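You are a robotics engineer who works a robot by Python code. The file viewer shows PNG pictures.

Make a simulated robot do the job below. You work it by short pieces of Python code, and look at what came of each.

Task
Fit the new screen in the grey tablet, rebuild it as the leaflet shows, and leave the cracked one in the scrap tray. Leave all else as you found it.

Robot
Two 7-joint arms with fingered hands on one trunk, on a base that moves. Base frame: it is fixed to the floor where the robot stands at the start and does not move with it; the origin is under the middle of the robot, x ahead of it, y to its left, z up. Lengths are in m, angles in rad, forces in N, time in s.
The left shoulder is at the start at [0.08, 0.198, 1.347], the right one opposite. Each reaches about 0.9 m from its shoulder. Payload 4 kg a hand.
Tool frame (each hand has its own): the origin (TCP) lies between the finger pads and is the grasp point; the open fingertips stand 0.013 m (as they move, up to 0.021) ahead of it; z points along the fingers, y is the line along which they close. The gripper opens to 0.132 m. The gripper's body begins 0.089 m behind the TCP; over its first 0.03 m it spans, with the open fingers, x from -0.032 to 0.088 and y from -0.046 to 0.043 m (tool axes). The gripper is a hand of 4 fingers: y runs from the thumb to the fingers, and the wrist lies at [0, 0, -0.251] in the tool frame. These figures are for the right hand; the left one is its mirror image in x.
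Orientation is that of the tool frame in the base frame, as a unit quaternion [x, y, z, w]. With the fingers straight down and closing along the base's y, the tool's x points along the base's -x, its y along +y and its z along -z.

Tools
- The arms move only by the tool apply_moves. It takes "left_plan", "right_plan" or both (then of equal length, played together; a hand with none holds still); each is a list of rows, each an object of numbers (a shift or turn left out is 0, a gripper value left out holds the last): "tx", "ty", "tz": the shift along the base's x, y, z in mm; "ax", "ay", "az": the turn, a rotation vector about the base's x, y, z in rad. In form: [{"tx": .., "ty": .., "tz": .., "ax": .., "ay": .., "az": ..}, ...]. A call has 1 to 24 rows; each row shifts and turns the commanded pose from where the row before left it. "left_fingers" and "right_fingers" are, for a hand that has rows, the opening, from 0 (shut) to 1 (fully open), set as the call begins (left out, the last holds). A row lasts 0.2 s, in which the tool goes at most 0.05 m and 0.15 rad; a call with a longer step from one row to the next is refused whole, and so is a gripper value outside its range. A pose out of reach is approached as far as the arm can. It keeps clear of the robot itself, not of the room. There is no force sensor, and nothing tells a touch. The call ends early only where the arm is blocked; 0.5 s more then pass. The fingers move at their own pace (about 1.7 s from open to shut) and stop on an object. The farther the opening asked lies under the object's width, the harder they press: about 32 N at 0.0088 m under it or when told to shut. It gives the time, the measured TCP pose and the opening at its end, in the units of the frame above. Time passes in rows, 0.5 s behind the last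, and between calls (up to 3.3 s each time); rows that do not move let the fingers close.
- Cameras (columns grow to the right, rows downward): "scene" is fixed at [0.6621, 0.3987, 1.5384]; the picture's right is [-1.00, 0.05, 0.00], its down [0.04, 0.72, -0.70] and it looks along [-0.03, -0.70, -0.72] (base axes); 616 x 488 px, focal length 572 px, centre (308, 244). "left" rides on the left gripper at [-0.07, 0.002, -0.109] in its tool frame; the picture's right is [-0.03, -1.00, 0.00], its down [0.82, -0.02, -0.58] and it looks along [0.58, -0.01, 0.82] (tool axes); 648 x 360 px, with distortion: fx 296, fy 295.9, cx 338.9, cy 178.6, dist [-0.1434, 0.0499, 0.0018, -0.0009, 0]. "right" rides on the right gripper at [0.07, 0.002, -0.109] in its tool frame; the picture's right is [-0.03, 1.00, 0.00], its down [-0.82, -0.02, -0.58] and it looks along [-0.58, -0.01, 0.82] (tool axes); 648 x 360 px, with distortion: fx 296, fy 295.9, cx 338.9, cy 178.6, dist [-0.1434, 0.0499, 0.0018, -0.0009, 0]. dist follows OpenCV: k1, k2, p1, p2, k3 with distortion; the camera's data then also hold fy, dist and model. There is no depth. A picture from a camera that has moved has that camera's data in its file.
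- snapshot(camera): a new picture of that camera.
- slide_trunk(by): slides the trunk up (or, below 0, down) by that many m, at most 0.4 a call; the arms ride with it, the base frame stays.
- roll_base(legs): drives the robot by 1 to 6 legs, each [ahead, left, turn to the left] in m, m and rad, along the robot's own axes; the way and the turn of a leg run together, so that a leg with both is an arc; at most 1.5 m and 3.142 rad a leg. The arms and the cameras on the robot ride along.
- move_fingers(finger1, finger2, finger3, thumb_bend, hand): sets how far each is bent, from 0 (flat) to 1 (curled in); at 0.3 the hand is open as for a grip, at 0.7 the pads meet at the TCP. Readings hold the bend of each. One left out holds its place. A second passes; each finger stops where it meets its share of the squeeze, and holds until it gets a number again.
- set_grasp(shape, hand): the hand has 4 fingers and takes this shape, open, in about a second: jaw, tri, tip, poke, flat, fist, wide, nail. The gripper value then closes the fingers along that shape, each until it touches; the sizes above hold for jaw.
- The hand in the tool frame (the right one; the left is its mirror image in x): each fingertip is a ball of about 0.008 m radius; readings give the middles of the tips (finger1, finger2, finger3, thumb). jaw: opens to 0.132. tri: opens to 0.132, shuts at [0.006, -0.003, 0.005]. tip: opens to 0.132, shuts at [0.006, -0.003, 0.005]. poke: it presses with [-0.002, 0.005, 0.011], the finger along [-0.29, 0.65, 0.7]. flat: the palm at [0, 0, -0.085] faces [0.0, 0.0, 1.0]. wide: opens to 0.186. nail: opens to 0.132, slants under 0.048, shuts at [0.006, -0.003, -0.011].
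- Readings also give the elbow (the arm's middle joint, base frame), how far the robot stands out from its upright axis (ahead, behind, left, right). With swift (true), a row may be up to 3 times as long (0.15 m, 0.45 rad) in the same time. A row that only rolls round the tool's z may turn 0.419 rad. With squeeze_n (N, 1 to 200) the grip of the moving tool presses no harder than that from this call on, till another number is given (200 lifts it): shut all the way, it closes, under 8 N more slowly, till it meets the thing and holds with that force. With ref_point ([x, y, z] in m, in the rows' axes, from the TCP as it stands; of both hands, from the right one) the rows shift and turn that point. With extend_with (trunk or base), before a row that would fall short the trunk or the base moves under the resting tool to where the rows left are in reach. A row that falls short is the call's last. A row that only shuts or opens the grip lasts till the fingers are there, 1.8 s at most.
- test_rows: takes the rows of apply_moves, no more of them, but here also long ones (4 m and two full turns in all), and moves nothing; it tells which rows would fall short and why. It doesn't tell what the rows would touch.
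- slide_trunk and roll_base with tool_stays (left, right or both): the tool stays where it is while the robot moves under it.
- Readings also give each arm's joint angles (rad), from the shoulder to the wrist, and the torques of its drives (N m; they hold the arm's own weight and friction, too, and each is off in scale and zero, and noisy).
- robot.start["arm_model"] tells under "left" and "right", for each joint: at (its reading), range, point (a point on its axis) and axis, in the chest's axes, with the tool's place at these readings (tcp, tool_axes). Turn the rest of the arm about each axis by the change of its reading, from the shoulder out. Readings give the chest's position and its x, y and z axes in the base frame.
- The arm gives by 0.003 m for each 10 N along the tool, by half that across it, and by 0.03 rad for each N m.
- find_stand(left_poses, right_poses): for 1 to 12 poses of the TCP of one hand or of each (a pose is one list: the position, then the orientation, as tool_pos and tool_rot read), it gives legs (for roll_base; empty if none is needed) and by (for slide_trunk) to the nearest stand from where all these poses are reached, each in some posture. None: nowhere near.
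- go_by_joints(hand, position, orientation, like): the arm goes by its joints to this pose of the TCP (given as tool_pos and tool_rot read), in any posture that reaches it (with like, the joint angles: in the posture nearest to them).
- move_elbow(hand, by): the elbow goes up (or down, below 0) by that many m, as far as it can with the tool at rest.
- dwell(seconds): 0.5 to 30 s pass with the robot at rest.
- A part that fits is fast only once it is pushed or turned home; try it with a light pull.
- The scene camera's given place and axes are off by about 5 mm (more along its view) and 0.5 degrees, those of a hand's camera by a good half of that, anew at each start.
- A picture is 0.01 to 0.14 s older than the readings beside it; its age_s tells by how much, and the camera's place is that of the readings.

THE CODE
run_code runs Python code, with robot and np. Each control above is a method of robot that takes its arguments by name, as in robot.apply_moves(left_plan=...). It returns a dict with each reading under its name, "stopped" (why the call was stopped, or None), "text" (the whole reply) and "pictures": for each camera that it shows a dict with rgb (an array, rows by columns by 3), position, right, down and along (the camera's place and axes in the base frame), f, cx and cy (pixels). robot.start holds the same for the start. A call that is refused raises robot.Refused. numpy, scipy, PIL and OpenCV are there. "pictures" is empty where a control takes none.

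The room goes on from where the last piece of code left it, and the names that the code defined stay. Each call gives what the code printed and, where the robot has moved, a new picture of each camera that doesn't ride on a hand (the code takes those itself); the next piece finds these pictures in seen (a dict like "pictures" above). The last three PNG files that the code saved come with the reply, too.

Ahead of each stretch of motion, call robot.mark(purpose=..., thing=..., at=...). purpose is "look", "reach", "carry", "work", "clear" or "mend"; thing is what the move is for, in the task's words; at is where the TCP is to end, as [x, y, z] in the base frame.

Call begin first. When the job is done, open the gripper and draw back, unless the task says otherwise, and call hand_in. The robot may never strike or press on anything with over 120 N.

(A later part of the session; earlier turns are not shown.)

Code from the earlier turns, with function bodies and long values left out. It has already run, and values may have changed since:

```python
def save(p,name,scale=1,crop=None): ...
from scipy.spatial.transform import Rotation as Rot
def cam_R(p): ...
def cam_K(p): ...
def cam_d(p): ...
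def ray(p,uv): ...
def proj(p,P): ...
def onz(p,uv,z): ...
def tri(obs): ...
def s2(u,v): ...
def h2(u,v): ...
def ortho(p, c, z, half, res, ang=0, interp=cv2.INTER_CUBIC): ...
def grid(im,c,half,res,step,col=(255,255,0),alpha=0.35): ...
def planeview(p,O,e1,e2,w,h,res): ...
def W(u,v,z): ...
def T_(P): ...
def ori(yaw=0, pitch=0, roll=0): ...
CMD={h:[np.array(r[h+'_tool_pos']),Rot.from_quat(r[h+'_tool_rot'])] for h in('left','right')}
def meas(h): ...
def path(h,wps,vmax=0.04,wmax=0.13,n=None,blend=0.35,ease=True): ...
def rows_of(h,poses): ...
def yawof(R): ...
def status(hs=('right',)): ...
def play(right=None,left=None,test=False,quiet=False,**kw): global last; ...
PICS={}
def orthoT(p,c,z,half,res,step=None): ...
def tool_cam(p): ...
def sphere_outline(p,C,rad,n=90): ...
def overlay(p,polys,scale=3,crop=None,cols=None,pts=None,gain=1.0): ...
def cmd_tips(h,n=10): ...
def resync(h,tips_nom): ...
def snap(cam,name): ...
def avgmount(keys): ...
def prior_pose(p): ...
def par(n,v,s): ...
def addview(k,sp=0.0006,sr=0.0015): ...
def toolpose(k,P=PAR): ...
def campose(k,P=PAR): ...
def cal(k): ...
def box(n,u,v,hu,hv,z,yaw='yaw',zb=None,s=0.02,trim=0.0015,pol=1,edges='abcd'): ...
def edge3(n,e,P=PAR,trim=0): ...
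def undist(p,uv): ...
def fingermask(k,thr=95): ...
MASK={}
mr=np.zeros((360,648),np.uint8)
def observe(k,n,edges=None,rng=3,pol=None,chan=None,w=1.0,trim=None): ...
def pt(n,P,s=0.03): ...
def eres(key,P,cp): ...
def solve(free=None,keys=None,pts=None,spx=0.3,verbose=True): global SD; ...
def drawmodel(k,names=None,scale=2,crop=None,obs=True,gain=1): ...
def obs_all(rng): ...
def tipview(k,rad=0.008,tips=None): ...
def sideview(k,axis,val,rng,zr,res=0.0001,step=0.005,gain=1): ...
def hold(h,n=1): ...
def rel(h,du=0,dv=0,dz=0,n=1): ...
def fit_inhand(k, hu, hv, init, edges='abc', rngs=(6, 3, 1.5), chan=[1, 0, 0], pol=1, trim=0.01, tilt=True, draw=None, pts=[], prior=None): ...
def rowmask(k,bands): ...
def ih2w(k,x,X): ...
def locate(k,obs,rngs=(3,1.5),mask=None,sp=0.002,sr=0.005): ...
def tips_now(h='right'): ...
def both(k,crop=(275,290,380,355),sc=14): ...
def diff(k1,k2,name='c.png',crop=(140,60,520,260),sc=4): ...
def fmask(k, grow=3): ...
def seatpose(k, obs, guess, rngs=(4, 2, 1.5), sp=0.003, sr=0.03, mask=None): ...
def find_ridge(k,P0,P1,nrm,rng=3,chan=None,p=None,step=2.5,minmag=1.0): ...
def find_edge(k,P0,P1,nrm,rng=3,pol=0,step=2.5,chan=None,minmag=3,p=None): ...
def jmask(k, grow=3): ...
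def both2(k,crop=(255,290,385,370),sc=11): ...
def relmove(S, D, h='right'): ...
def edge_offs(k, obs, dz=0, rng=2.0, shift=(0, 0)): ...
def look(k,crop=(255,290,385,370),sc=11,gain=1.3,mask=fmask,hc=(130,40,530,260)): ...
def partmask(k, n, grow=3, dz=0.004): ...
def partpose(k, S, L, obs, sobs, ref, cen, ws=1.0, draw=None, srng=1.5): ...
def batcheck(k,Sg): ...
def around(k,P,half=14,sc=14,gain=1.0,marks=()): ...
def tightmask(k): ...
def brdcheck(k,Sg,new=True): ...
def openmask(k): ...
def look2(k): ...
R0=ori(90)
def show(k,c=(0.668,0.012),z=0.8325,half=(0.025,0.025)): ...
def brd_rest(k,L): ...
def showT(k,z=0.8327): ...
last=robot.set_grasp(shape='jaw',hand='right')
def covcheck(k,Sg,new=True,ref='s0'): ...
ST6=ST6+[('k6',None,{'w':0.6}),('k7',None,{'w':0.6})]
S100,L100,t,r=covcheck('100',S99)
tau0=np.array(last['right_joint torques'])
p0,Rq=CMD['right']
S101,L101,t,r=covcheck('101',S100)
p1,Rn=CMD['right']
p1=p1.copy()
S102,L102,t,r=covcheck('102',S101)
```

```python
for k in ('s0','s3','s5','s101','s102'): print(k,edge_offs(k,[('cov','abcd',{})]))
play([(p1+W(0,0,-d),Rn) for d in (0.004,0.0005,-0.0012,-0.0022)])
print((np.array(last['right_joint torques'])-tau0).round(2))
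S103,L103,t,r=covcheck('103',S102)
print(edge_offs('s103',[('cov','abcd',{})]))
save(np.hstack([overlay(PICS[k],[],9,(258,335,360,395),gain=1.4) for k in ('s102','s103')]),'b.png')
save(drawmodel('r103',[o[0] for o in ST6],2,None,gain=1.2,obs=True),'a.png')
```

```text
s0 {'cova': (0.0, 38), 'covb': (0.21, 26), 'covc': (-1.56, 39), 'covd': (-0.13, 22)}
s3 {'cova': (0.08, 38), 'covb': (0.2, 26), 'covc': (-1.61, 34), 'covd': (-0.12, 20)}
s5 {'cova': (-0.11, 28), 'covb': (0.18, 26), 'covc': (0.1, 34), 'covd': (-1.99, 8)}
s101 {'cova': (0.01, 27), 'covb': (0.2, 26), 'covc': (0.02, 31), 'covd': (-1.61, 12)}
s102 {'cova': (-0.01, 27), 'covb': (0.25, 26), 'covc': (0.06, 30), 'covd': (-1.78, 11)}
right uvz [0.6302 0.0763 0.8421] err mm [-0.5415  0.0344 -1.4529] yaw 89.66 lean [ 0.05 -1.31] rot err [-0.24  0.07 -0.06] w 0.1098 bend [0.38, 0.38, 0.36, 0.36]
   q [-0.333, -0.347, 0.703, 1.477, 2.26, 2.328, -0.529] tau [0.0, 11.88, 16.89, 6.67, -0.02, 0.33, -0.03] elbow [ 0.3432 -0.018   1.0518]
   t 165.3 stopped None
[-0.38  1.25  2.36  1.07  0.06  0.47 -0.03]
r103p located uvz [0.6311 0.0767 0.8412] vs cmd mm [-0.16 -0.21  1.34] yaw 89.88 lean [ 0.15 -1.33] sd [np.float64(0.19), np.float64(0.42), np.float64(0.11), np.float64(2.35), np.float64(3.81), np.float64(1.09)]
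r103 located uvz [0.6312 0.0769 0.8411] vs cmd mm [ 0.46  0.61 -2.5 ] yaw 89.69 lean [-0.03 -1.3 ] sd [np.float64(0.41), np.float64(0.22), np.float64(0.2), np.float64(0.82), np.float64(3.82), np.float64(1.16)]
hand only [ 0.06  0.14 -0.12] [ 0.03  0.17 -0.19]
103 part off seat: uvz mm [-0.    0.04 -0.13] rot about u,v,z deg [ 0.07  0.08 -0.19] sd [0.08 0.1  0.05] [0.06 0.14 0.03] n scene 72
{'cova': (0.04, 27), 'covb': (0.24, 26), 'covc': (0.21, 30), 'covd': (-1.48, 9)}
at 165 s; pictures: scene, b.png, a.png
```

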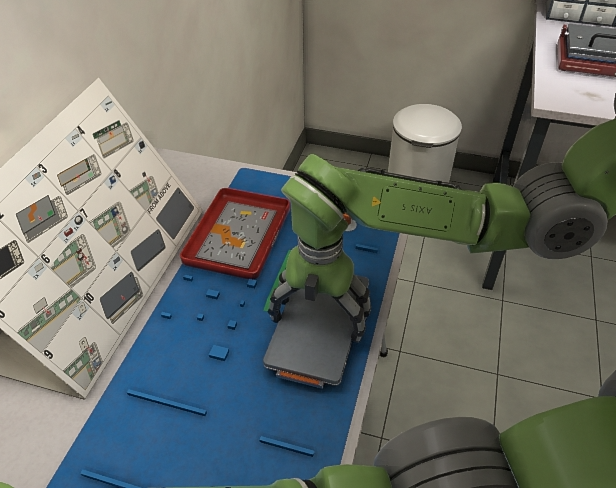

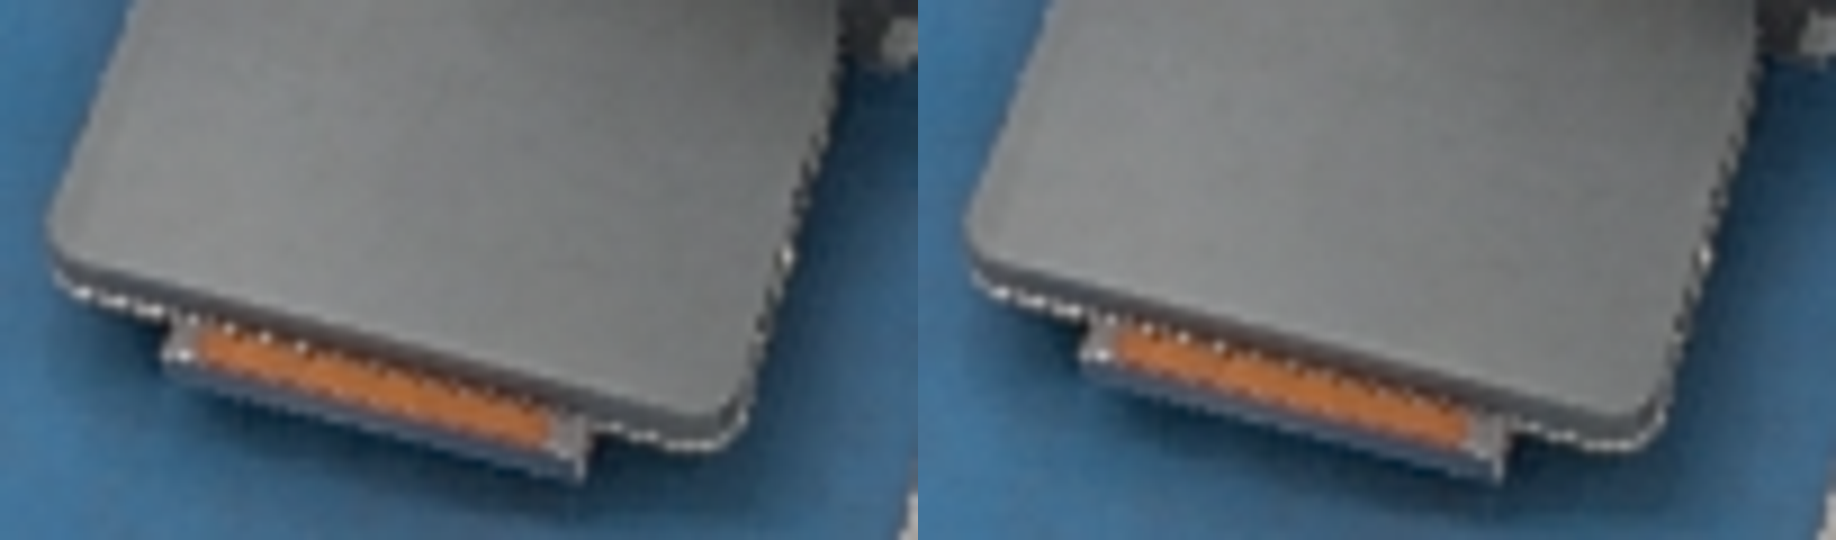

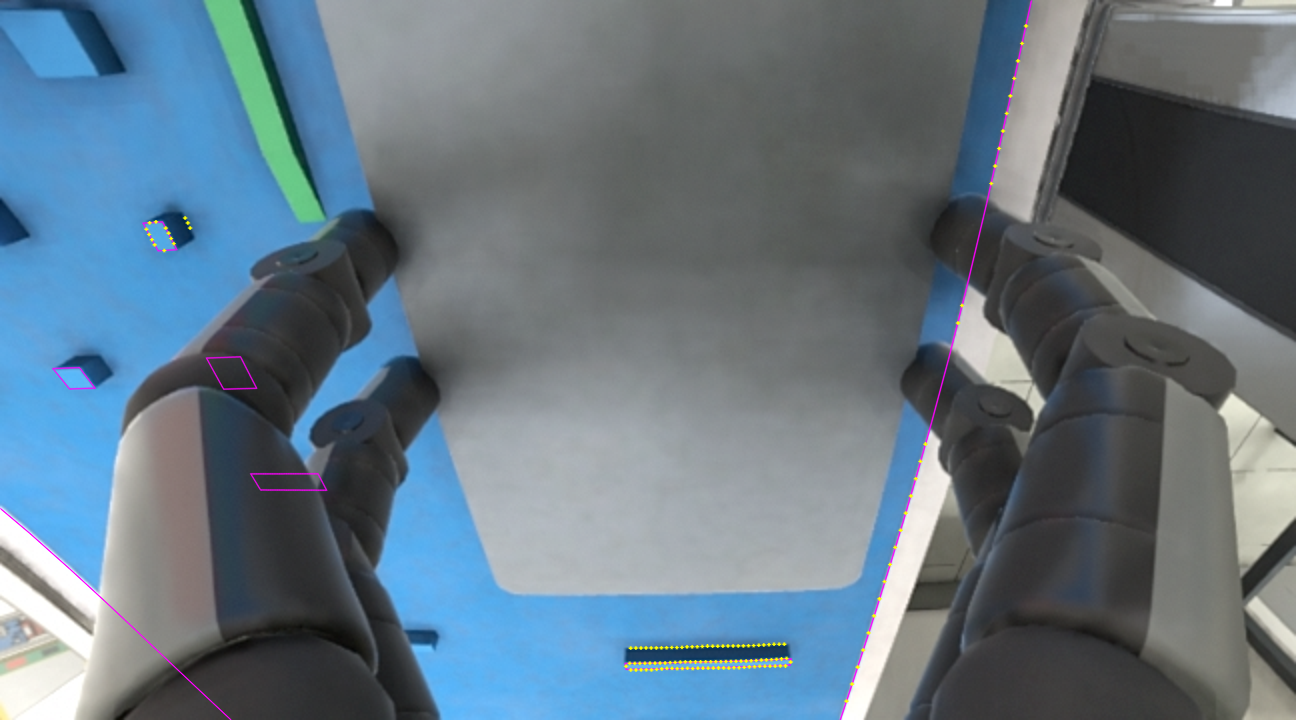

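```python
robot.mark(purpose='clear',thing='back cover',at=[float(x) for x in W(0.628,-0.05,0.94)])
pl=[(p1+W(0,0,0.0006),Rn),(p1+W(0,0,0.0006),Rn),(p1+W(0,0,0.004),Rn)]
CMD_save=[CMD['right'][0].copy(),CMD['right'][1]];CMD['right']=[pl[-1][0].copy(),pl[-1][1]]
p2=path('right',[(W(0.6307,0.074,0.895),R0),(W(0.628,-0.05,0.94),R0)],vmax=0.035,blend=0.6)
CMD['right']=CMD_save
play(pl+p2,right_fingers=1.0,squeeze_n=200)
p=snap('right','r104');addview('r104');MASK['r104']=mr;snap('scene','s104')
print(edge_offs('s104',[('cov','abcd',{})]),edge_offs('s0',[('cov','abcd',{})]))
save(np.hstack([PICS['s0']['rgb'],PICS['s104']['rgb']]),'a.png',1.5)
save(np.vstack([PICS['r1']['rgb'],PICS['r104']['rgb']]),'b.png',2)
save(np.hstack([overlay(PICS[k],[],7,(255,255,380,395),gain=1.3) for k in ('s0','s104')]),'c.png')
```

```text
right uvz [ 0.6263 -0.0499  0.9365] err mm [-1.653   0.1095 -3.5   ] yaw 89.66 lean [-0.2  -0.28] rot err [-0.28  0.2  -0.34] w 0.1321 bend [0.3, 0.3, 0.3, 0.3]
   q [0.059, -0.599, 1.155, 1.436, 2.035, 2.648, -1.164] tau [0.03, 8.36, 15.26, 5.24, 0.01, -0.12, 0.03] elbow [ 0.329  -0.0273  1.0967]
   t 168.1 stopped None
{'cova': (-0.03, 38), 'covb': (0.23, 26), 'covc': (-1.42, 39), 'covd': (-0.1, 22)} {'cova': (0.0, 38), 'covb': (0.21, 26), 'covc': (-1.56, 39), 'covd': (-0.13, 22)}
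at 168 s; pictures: scene, a.png, b.png, c.png
```

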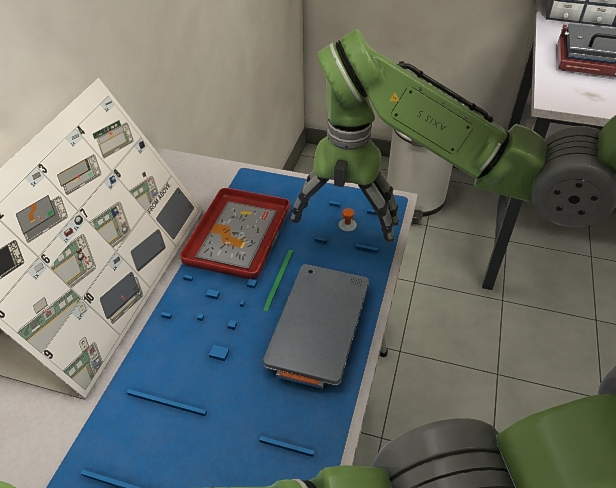

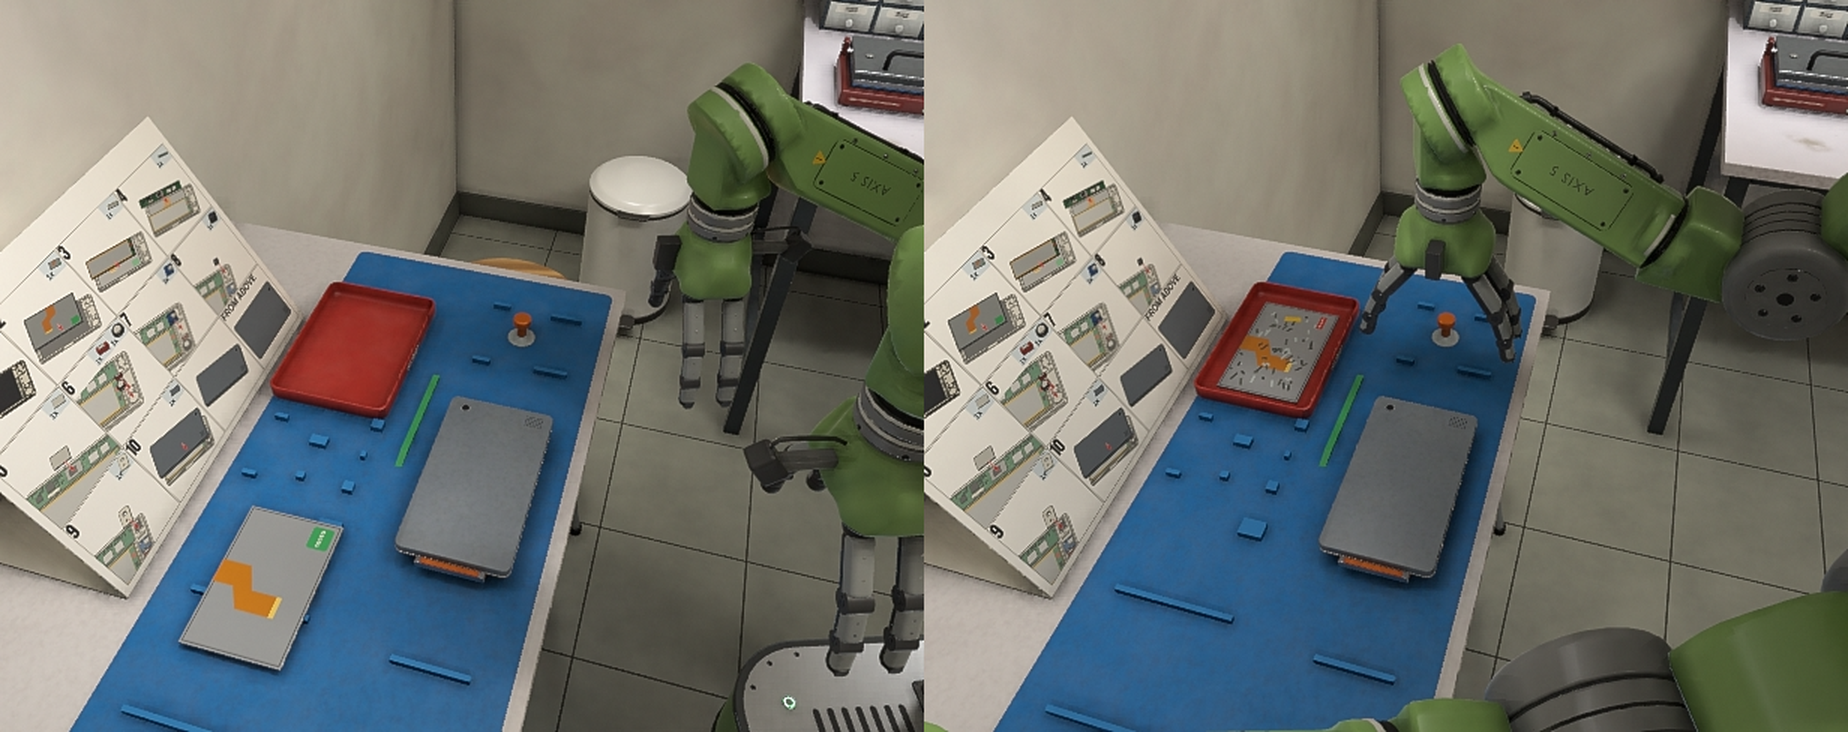

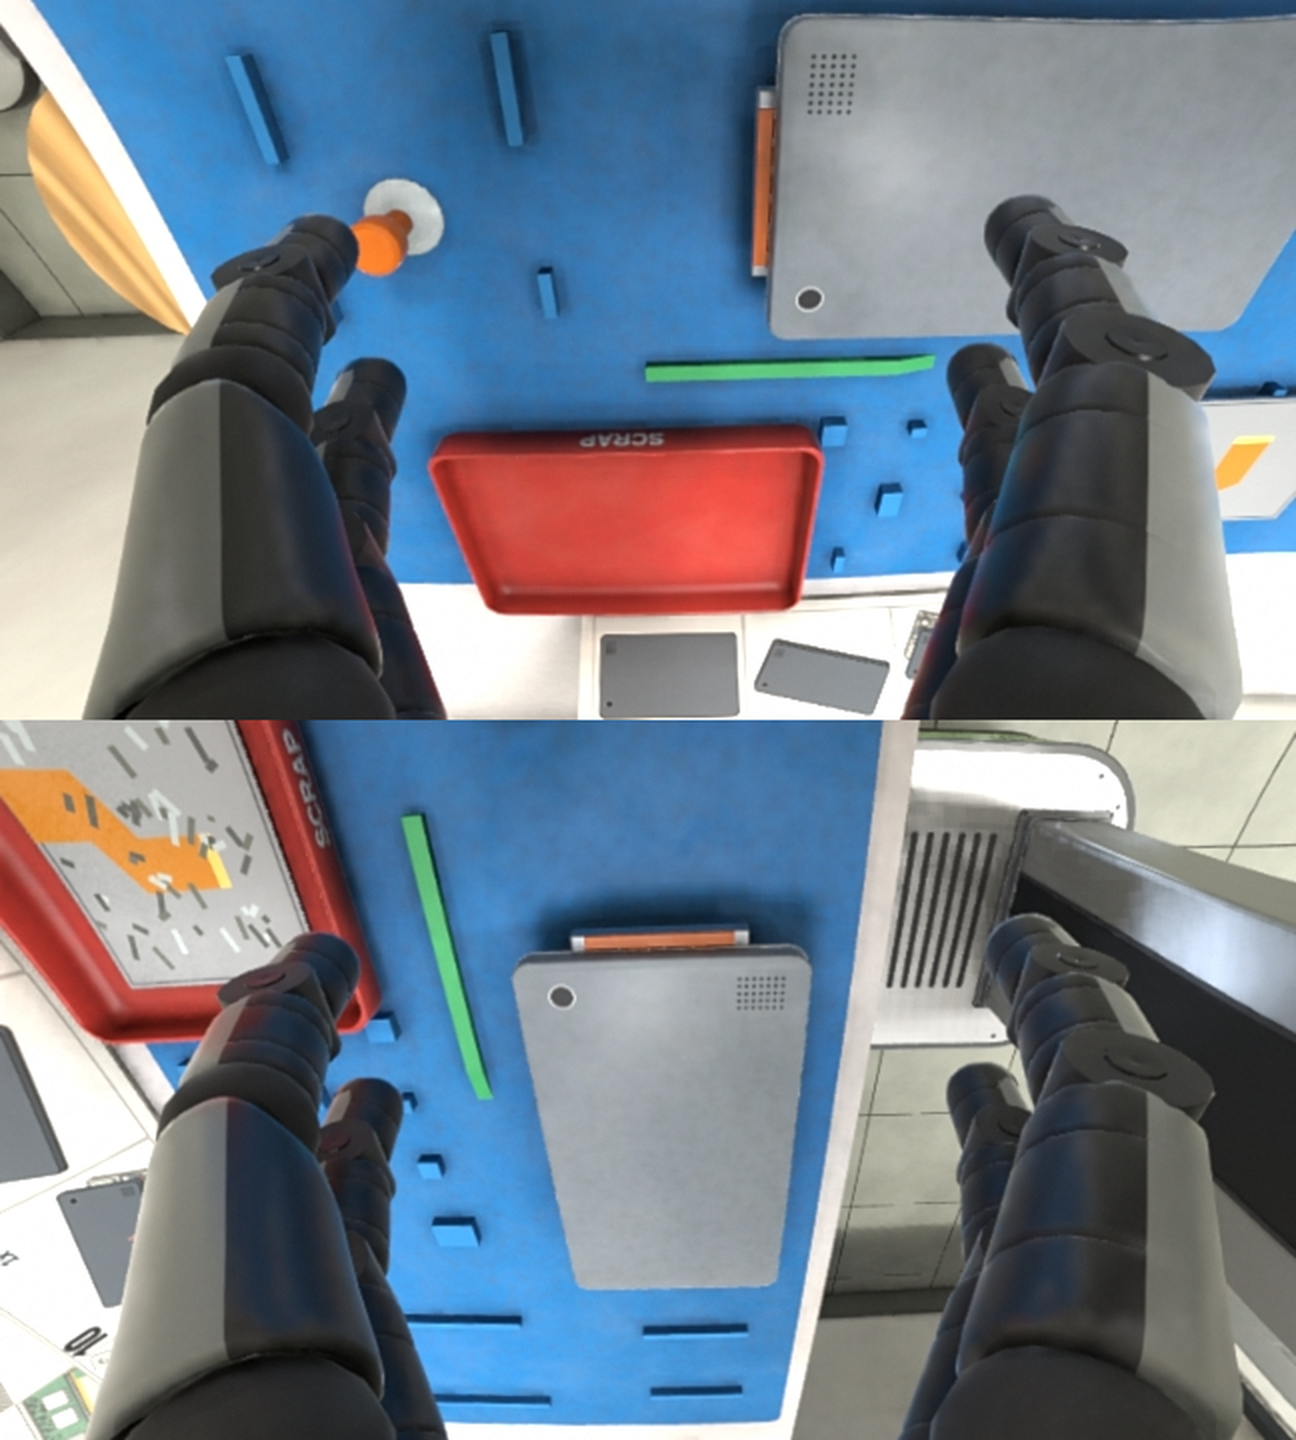

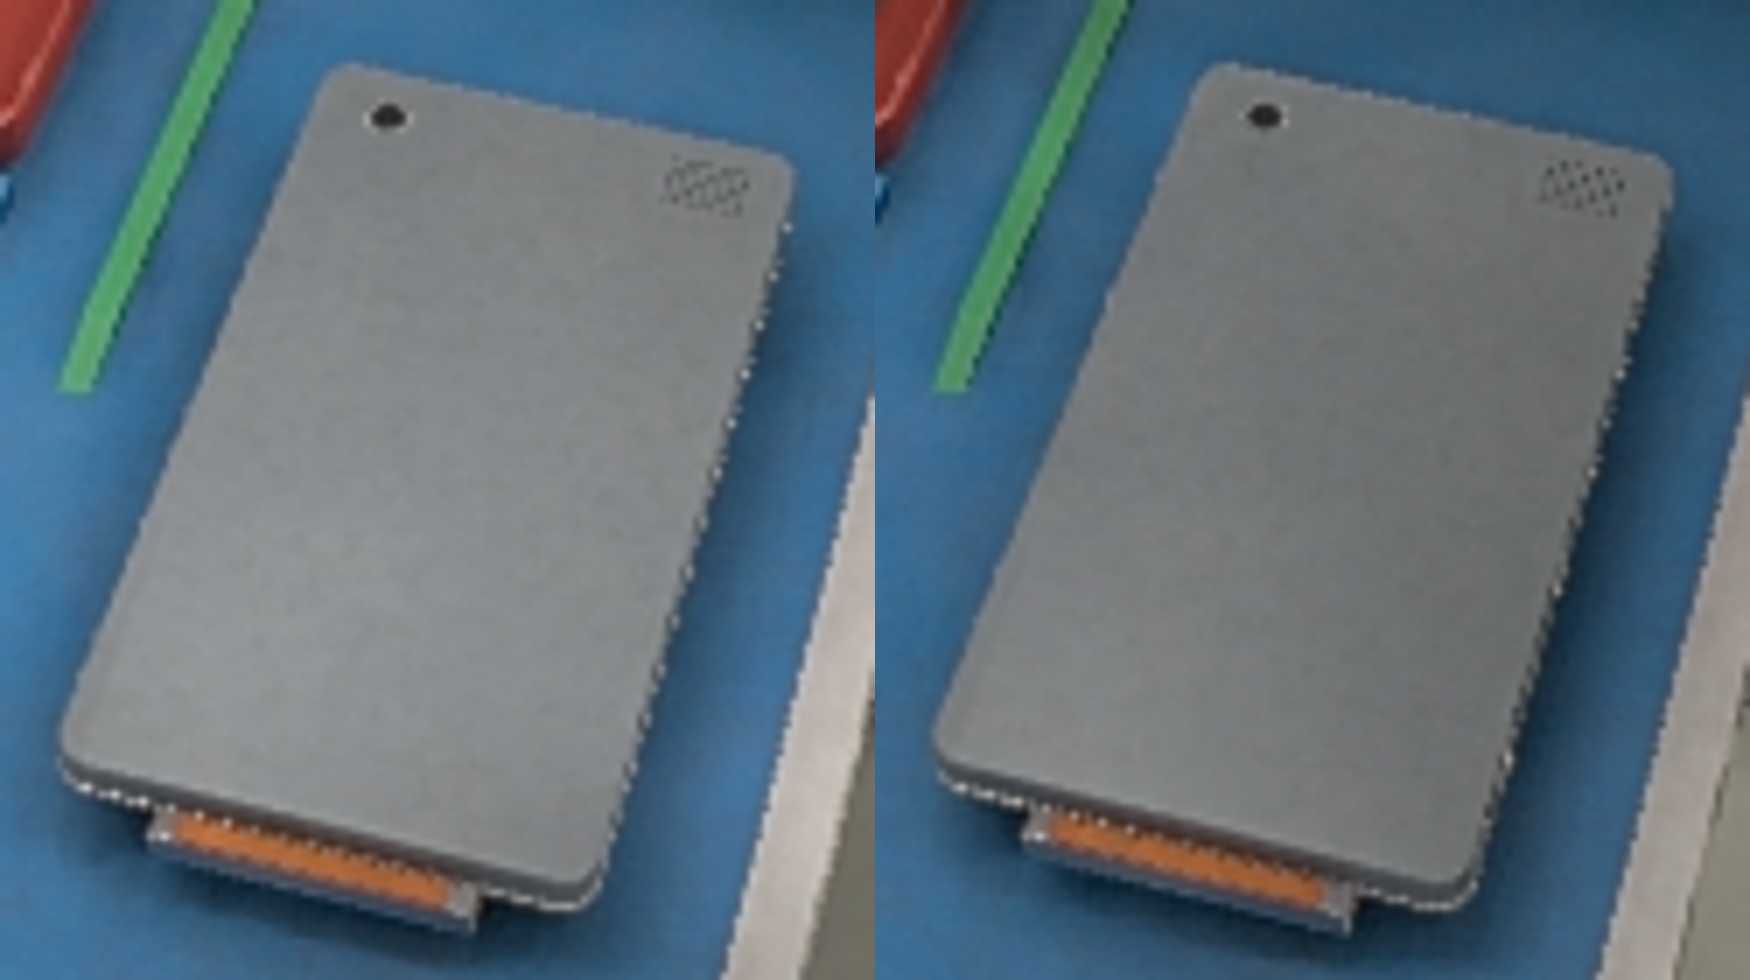

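```python
pl_=snap('left','l3')
save(np.vstack([PICS['l2']['rgb'],PICS['l3']['rgb']]),'a.png',2)
save(np.hstack([overlay(PICS[k],[],5,(170,175,400,320),gain=1.2) for k in ('s0','s104')]),'b.png',0.8)
print(last['left_grip_width'],last['right_grip_width'])
```

```text
0.1319 0.1321
at 168 s; pictures: a.png, b.png
```

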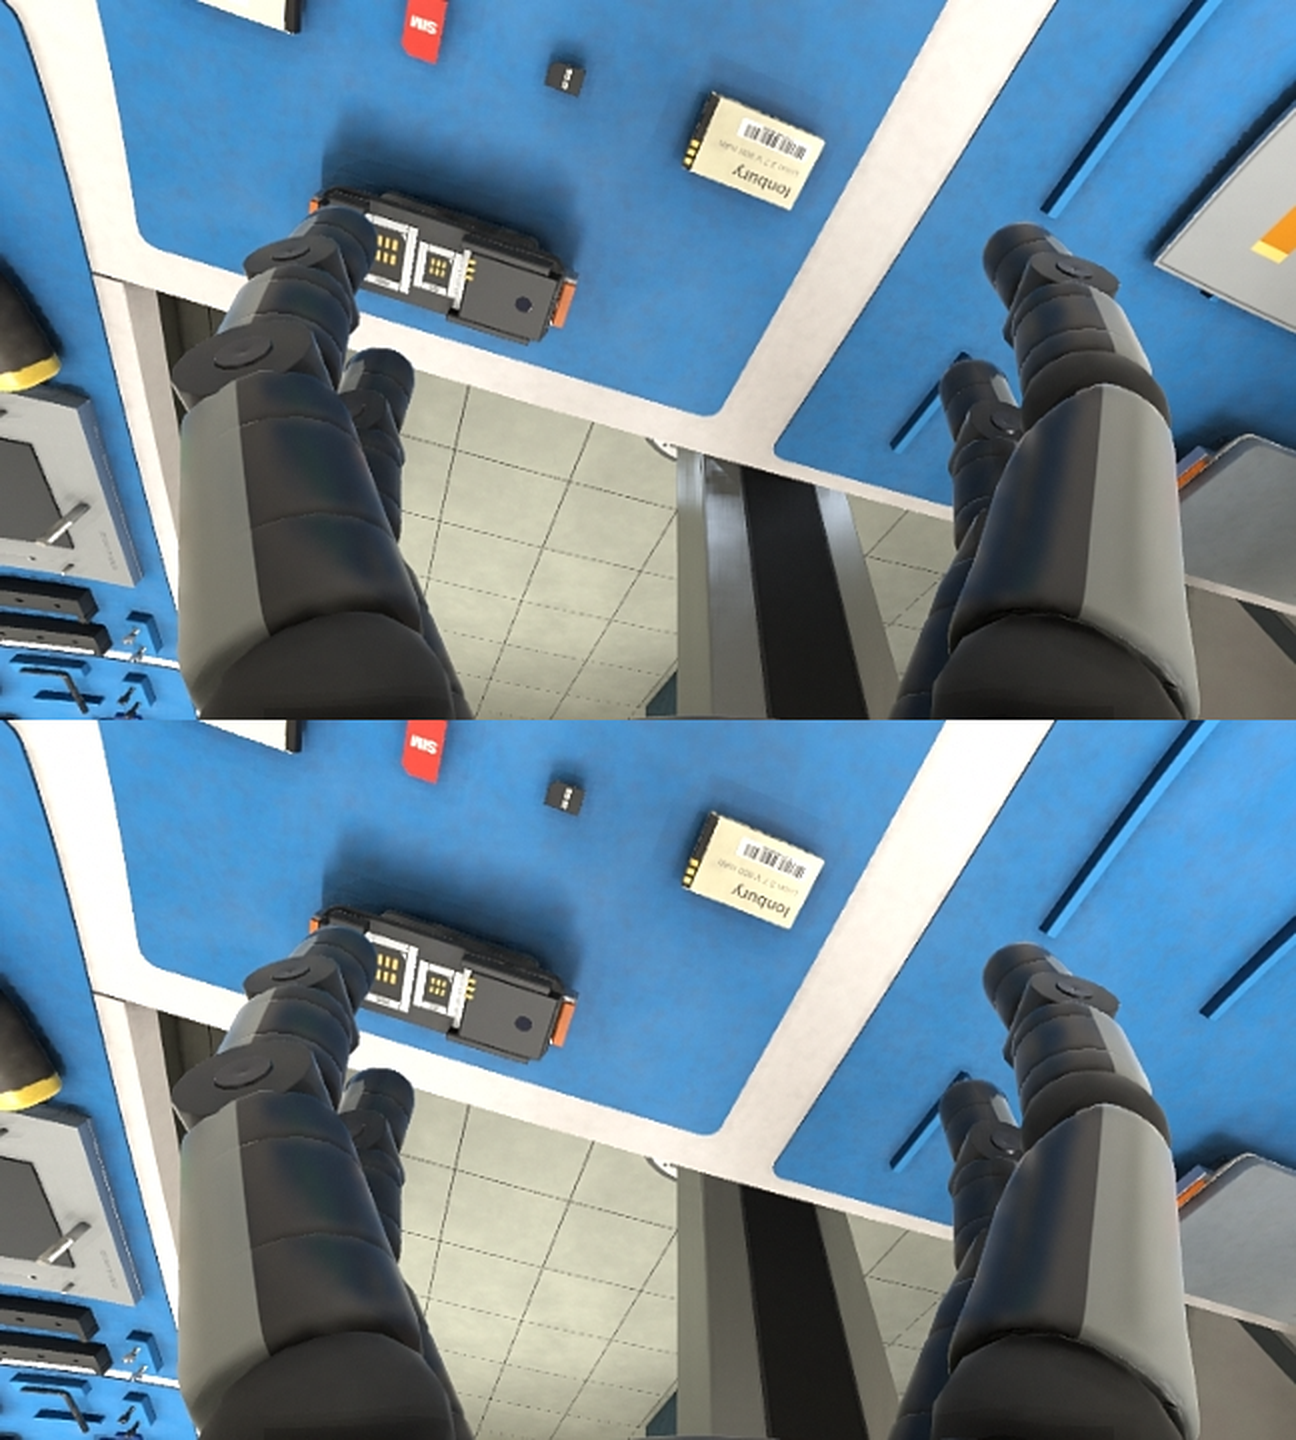

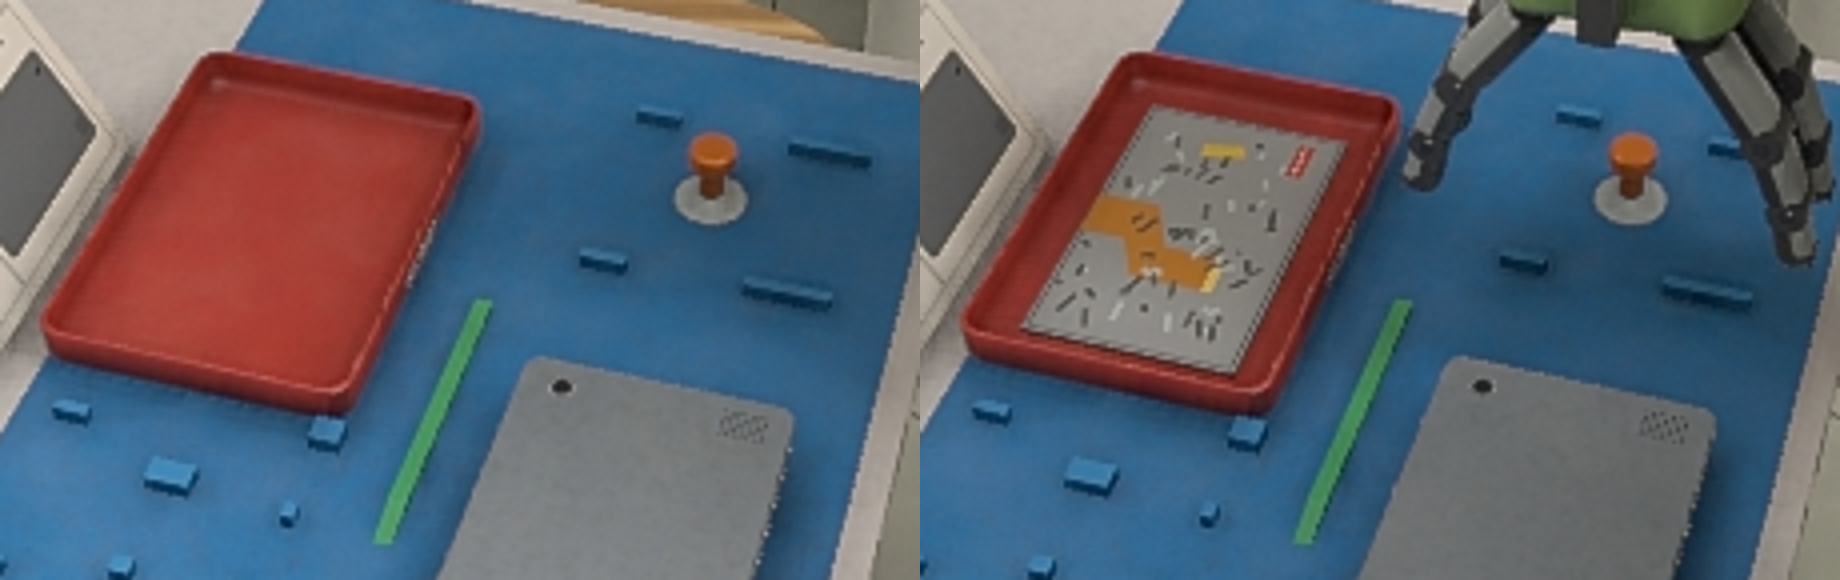

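Request:
hand_in()

```text
Handed in.
```

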